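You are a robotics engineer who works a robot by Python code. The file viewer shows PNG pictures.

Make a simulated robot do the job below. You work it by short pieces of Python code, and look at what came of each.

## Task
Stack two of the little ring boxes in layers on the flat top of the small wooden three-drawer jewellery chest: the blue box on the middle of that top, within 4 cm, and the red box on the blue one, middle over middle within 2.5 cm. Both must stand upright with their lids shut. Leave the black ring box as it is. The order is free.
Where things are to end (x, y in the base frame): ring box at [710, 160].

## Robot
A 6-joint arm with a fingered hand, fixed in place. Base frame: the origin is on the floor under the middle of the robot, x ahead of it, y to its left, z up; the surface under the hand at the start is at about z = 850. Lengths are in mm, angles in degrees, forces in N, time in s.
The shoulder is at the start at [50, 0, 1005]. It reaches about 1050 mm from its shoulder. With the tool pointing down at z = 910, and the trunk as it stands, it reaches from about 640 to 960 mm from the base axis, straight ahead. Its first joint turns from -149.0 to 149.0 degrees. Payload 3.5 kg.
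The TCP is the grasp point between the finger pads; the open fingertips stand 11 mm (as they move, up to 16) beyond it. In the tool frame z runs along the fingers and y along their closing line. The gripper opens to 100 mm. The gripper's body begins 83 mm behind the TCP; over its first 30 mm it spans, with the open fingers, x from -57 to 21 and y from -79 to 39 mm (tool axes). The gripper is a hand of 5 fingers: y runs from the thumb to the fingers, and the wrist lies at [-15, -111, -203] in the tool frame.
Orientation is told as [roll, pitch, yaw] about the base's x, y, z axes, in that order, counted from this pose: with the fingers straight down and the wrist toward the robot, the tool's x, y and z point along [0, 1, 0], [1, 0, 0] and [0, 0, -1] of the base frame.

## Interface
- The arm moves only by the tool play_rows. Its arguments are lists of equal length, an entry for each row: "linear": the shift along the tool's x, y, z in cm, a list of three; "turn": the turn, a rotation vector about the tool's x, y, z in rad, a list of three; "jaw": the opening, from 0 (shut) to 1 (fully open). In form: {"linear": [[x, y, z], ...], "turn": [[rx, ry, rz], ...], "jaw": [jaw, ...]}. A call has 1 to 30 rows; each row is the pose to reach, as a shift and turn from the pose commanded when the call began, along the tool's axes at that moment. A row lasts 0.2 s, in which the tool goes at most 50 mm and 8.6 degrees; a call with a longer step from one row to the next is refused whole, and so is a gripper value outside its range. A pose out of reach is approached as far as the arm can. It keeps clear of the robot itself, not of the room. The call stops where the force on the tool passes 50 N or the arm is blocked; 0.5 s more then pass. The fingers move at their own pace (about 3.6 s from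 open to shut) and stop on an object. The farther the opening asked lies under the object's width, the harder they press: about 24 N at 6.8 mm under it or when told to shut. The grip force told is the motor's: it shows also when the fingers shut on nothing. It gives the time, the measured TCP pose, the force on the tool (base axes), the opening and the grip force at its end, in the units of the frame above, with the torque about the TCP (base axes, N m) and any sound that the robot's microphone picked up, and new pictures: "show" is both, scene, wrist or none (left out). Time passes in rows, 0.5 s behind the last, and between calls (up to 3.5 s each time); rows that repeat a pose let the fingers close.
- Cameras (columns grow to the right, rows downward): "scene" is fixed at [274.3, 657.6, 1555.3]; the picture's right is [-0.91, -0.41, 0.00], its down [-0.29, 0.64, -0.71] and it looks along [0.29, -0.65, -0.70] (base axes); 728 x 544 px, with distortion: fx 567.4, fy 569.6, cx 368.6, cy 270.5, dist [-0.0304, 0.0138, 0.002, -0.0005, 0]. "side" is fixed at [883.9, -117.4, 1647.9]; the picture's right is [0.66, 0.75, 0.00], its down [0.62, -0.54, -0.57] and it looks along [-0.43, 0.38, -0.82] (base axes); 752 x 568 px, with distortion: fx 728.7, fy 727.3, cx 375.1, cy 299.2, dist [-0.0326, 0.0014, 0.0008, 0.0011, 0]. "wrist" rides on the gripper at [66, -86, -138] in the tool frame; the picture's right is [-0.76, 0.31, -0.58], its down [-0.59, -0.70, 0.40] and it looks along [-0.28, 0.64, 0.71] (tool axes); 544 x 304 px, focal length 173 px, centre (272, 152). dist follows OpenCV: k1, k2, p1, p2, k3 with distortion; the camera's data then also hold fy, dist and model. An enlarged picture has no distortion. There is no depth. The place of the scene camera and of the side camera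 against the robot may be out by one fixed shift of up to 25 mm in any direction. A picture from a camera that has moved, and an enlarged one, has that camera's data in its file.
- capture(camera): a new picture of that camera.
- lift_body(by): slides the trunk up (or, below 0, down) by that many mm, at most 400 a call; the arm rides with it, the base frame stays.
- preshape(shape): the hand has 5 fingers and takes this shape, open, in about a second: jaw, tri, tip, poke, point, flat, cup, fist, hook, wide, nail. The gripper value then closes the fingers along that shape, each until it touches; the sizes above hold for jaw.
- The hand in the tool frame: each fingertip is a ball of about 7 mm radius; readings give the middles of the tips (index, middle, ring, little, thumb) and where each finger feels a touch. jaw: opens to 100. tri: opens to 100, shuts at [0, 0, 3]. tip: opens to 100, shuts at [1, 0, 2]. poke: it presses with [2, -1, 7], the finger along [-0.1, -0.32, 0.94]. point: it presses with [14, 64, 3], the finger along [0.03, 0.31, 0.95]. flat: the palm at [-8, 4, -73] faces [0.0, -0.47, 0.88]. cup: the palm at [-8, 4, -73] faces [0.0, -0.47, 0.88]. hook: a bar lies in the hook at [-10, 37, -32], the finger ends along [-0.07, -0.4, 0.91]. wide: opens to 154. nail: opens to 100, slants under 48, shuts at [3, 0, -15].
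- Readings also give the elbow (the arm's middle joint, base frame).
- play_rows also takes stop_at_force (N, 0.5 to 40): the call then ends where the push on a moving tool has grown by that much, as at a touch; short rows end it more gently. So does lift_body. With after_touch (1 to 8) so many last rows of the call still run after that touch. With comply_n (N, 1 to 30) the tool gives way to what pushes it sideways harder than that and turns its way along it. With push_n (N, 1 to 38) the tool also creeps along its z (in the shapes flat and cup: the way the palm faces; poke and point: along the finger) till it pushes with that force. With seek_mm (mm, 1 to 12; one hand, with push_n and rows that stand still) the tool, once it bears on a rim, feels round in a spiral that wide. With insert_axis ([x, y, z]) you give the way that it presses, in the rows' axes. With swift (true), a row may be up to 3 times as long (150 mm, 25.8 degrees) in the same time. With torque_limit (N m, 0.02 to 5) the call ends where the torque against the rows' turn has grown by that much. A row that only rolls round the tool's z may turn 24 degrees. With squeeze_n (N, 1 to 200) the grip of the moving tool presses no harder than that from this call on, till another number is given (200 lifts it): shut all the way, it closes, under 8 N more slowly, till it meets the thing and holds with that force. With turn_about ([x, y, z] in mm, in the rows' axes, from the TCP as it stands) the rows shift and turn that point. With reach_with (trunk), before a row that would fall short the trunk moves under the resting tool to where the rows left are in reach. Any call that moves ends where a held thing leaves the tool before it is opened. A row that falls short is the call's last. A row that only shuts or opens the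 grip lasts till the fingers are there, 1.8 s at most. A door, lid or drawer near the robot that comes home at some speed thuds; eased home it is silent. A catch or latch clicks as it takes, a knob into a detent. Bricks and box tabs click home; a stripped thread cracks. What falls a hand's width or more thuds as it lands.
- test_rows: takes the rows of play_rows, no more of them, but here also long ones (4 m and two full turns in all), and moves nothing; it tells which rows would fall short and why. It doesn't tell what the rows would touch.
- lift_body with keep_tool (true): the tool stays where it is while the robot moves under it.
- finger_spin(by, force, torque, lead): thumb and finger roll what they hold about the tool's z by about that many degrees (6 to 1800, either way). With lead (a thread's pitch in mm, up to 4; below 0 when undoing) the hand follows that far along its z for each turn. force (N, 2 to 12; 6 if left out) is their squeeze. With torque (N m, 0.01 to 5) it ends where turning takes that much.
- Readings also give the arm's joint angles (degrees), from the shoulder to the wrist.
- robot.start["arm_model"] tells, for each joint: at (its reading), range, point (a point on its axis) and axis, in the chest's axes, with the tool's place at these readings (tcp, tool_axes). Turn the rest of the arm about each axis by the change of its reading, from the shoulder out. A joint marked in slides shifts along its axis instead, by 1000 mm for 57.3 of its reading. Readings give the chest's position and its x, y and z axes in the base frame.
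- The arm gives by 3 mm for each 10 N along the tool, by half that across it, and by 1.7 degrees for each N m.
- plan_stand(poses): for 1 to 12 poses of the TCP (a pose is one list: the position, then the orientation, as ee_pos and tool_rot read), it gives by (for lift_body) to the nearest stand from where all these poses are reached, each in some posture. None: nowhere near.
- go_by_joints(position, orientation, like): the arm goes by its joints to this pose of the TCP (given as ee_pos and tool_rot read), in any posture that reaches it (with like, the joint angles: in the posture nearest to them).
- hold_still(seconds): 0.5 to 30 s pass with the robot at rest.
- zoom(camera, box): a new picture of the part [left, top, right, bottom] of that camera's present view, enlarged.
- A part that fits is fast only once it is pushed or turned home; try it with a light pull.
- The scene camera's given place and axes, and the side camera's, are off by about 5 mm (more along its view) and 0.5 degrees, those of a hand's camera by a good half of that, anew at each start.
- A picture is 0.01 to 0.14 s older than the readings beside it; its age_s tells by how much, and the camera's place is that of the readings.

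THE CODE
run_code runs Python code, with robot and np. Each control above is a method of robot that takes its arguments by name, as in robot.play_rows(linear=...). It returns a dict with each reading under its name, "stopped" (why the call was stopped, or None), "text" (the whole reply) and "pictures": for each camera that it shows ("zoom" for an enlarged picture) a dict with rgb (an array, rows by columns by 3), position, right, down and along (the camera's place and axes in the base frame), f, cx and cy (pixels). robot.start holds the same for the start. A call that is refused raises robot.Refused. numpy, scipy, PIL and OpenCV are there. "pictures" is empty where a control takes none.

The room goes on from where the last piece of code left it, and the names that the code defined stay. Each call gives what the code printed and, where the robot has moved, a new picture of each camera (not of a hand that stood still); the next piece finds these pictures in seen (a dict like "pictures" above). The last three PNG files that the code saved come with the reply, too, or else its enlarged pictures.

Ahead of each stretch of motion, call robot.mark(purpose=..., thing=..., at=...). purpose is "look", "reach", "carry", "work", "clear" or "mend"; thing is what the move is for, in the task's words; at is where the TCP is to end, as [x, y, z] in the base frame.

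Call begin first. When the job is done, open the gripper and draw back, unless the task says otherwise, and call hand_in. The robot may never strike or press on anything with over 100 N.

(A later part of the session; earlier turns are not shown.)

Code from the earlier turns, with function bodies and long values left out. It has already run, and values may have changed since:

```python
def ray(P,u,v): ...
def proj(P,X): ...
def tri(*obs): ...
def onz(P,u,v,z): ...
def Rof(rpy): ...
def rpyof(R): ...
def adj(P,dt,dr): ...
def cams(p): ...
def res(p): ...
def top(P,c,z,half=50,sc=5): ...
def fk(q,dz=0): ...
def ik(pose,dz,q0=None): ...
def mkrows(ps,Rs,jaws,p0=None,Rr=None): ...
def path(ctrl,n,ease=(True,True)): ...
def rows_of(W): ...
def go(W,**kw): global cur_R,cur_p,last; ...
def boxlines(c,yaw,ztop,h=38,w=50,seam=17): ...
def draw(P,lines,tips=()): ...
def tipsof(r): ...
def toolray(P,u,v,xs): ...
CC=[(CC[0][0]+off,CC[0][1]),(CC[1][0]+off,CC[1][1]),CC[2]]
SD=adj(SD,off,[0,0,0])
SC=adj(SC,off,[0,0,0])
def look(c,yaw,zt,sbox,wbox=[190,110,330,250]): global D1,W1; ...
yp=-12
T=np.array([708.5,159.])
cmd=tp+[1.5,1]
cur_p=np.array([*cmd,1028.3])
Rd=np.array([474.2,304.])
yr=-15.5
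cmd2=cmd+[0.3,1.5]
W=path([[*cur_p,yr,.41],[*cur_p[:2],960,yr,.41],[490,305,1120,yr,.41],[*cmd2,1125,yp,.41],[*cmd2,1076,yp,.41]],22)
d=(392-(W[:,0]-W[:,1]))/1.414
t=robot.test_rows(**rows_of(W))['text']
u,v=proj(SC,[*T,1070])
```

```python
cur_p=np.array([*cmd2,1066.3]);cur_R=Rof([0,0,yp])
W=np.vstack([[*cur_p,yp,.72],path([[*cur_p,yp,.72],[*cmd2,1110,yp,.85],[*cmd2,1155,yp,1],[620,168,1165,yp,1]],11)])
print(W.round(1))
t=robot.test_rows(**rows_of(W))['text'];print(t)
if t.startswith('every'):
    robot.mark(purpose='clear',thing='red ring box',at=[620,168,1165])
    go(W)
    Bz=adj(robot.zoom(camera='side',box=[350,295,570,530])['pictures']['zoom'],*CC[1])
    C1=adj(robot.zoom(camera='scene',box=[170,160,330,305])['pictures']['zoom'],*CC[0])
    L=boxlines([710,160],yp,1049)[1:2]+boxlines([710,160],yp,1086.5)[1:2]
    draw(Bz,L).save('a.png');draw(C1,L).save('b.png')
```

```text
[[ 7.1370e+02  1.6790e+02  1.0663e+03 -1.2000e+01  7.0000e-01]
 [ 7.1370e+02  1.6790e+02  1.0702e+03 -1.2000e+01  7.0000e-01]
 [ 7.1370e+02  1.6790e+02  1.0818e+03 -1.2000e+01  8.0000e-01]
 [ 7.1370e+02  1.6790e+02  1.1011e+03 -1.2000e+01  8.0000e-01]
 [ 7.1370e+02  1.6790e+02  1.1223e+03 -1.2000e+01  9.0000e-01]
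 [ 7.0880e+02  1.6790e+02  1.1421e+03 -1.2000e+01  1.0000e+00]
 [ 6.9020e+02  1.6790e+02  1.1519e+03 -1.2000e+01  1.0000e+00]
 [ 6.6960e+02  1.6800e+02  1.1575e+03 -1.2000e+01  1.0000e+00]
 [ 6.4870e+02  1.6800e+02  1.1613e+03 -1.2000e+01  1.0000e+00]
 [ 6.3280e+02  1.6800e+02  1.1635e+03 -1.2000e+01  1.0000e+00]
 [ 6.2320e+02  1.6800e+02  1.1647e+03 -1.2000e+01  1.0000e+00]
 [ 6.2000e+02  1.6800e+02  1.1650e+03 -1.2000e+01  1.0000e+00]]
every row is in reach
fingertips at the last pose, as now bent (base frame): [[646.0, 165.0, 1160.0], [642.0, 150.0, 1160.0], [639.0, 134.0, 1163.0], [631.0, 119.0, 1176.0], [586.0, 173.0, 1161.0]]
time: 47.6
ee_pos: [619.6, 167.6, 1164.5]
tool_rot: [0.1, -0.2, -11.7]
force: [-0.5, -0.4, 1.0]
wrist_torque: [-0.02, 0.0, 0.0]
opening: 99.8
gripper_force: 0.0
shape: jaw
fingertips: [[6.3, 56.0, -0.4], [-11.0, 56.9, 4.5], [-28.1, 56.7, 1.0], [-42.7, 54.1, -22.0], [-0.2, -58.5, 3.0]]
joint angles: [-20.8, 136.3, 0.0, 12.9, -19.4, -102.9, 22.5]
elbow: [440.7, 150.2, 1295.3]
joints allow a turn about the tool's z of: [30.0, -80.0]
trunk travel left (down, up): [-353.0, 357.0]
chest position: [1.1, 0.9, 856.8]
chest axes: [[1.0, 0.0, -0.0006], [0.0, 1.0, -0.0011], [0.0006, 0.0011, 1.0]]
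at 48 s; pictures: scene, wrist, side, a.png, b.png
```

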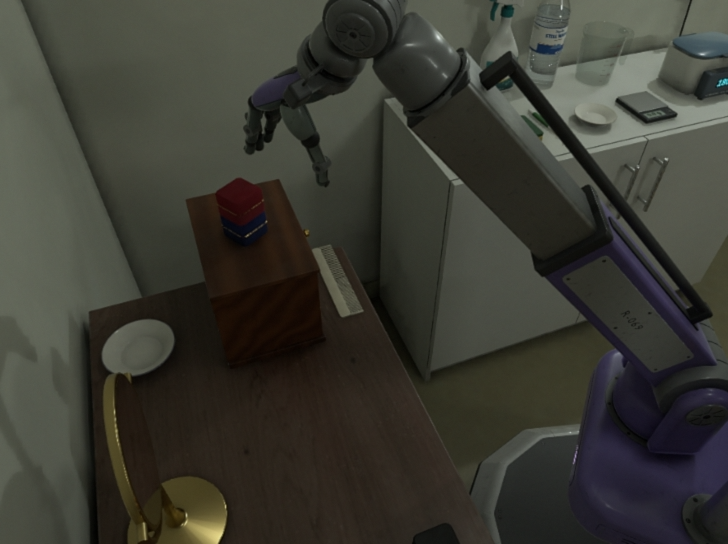

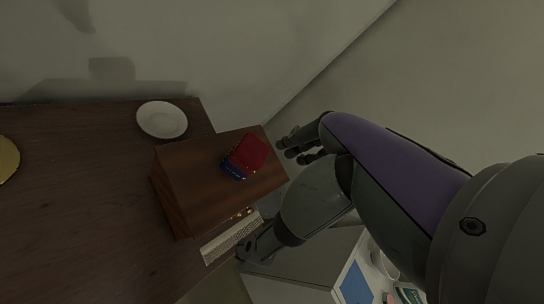

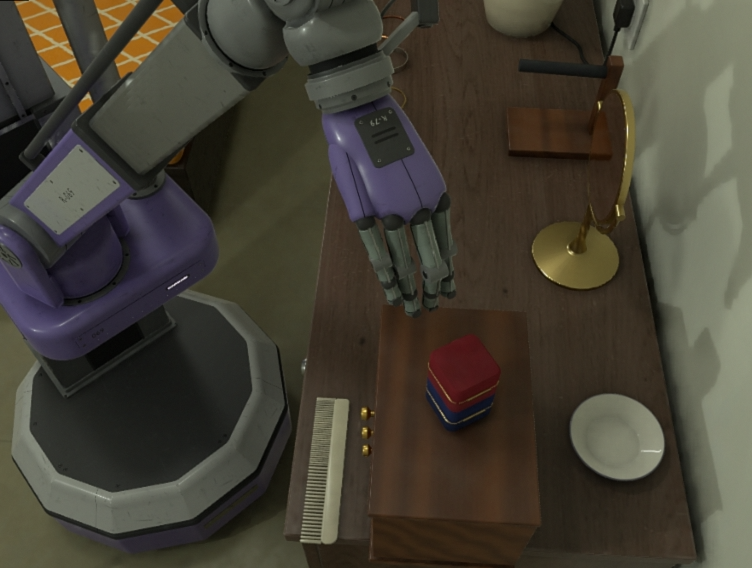

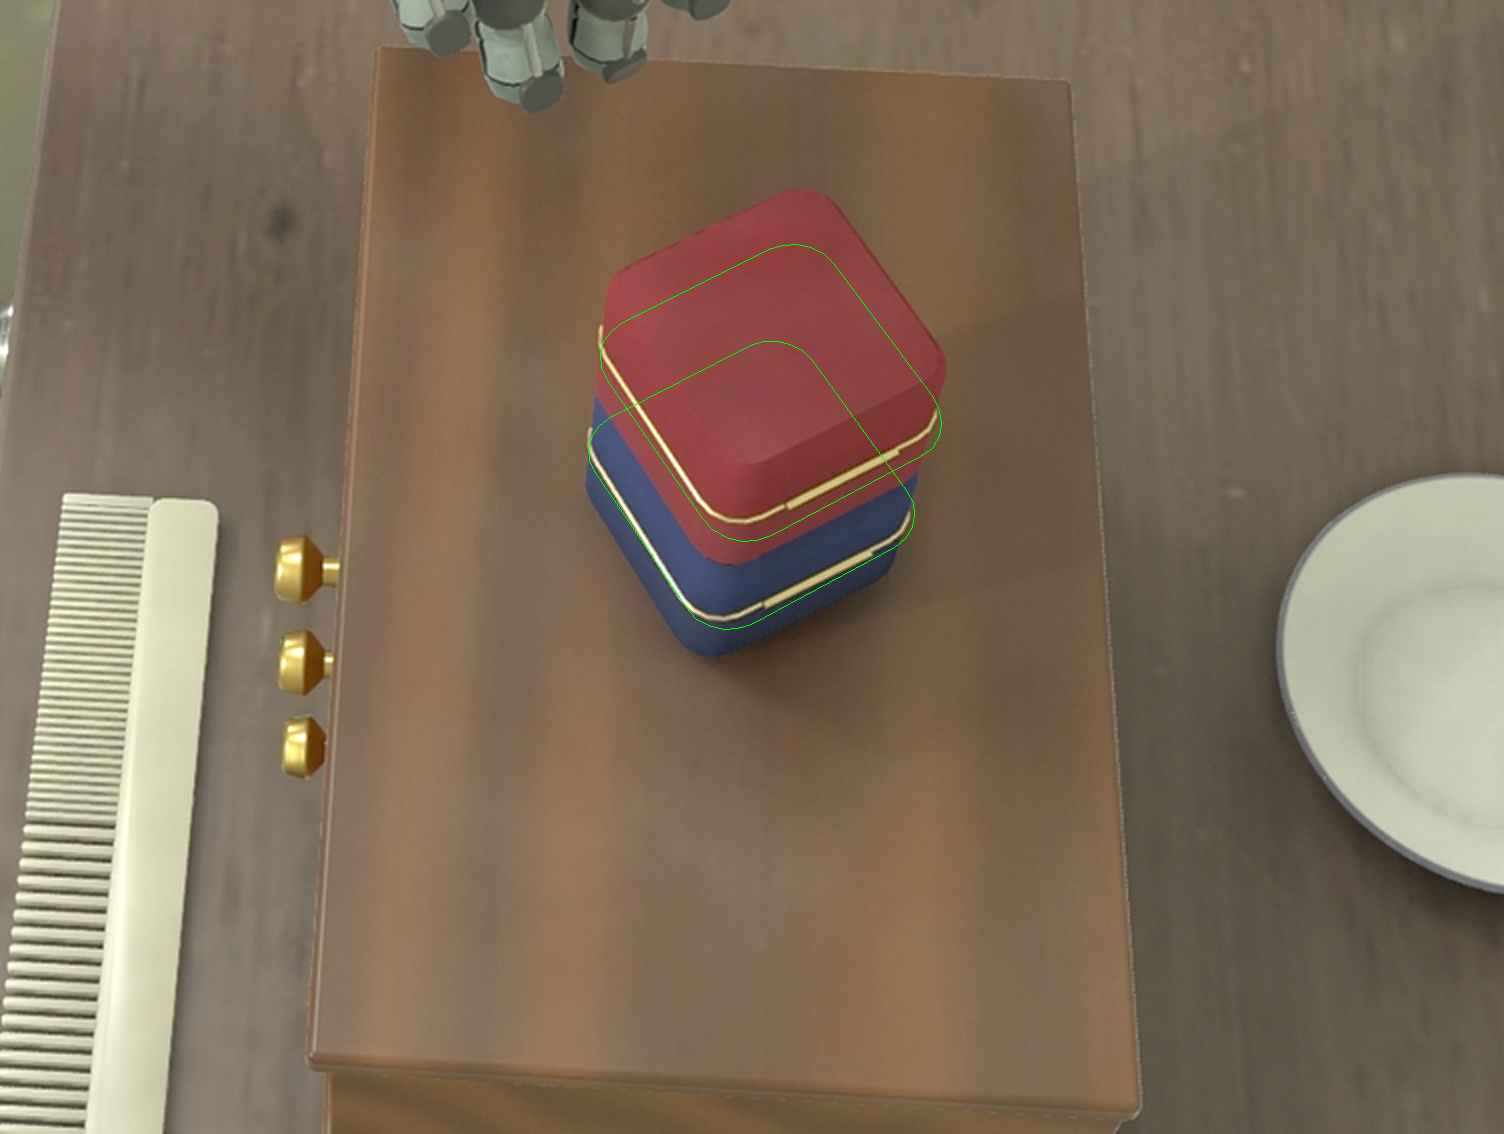

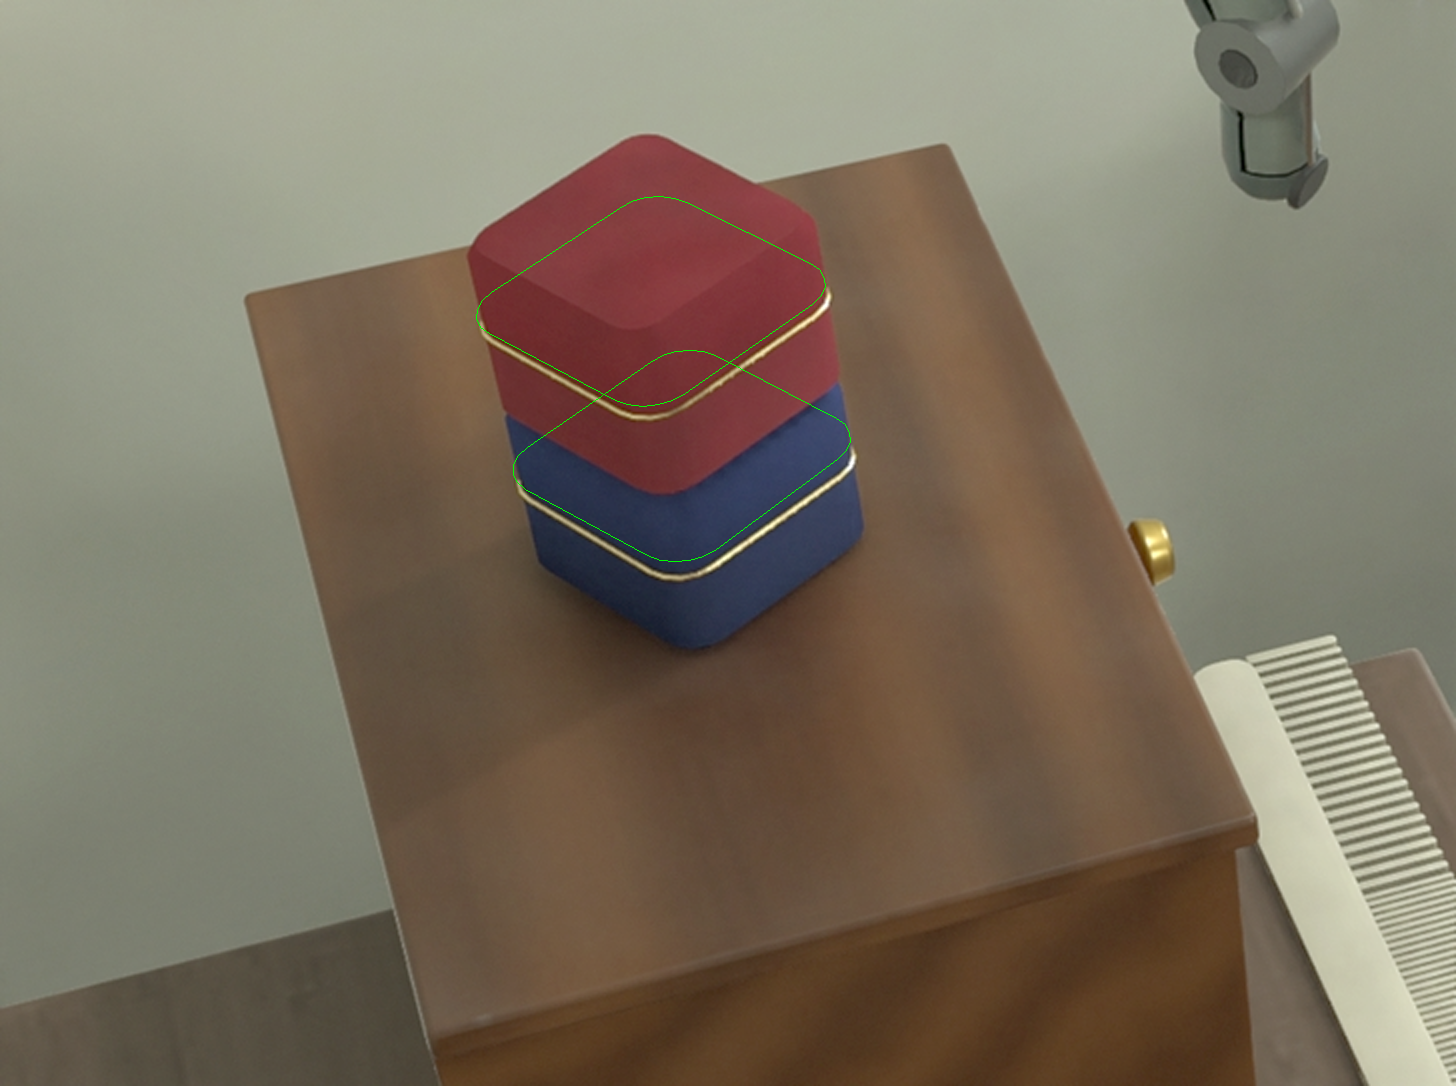

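Request:
hand_in()

```text
Handed in.
```

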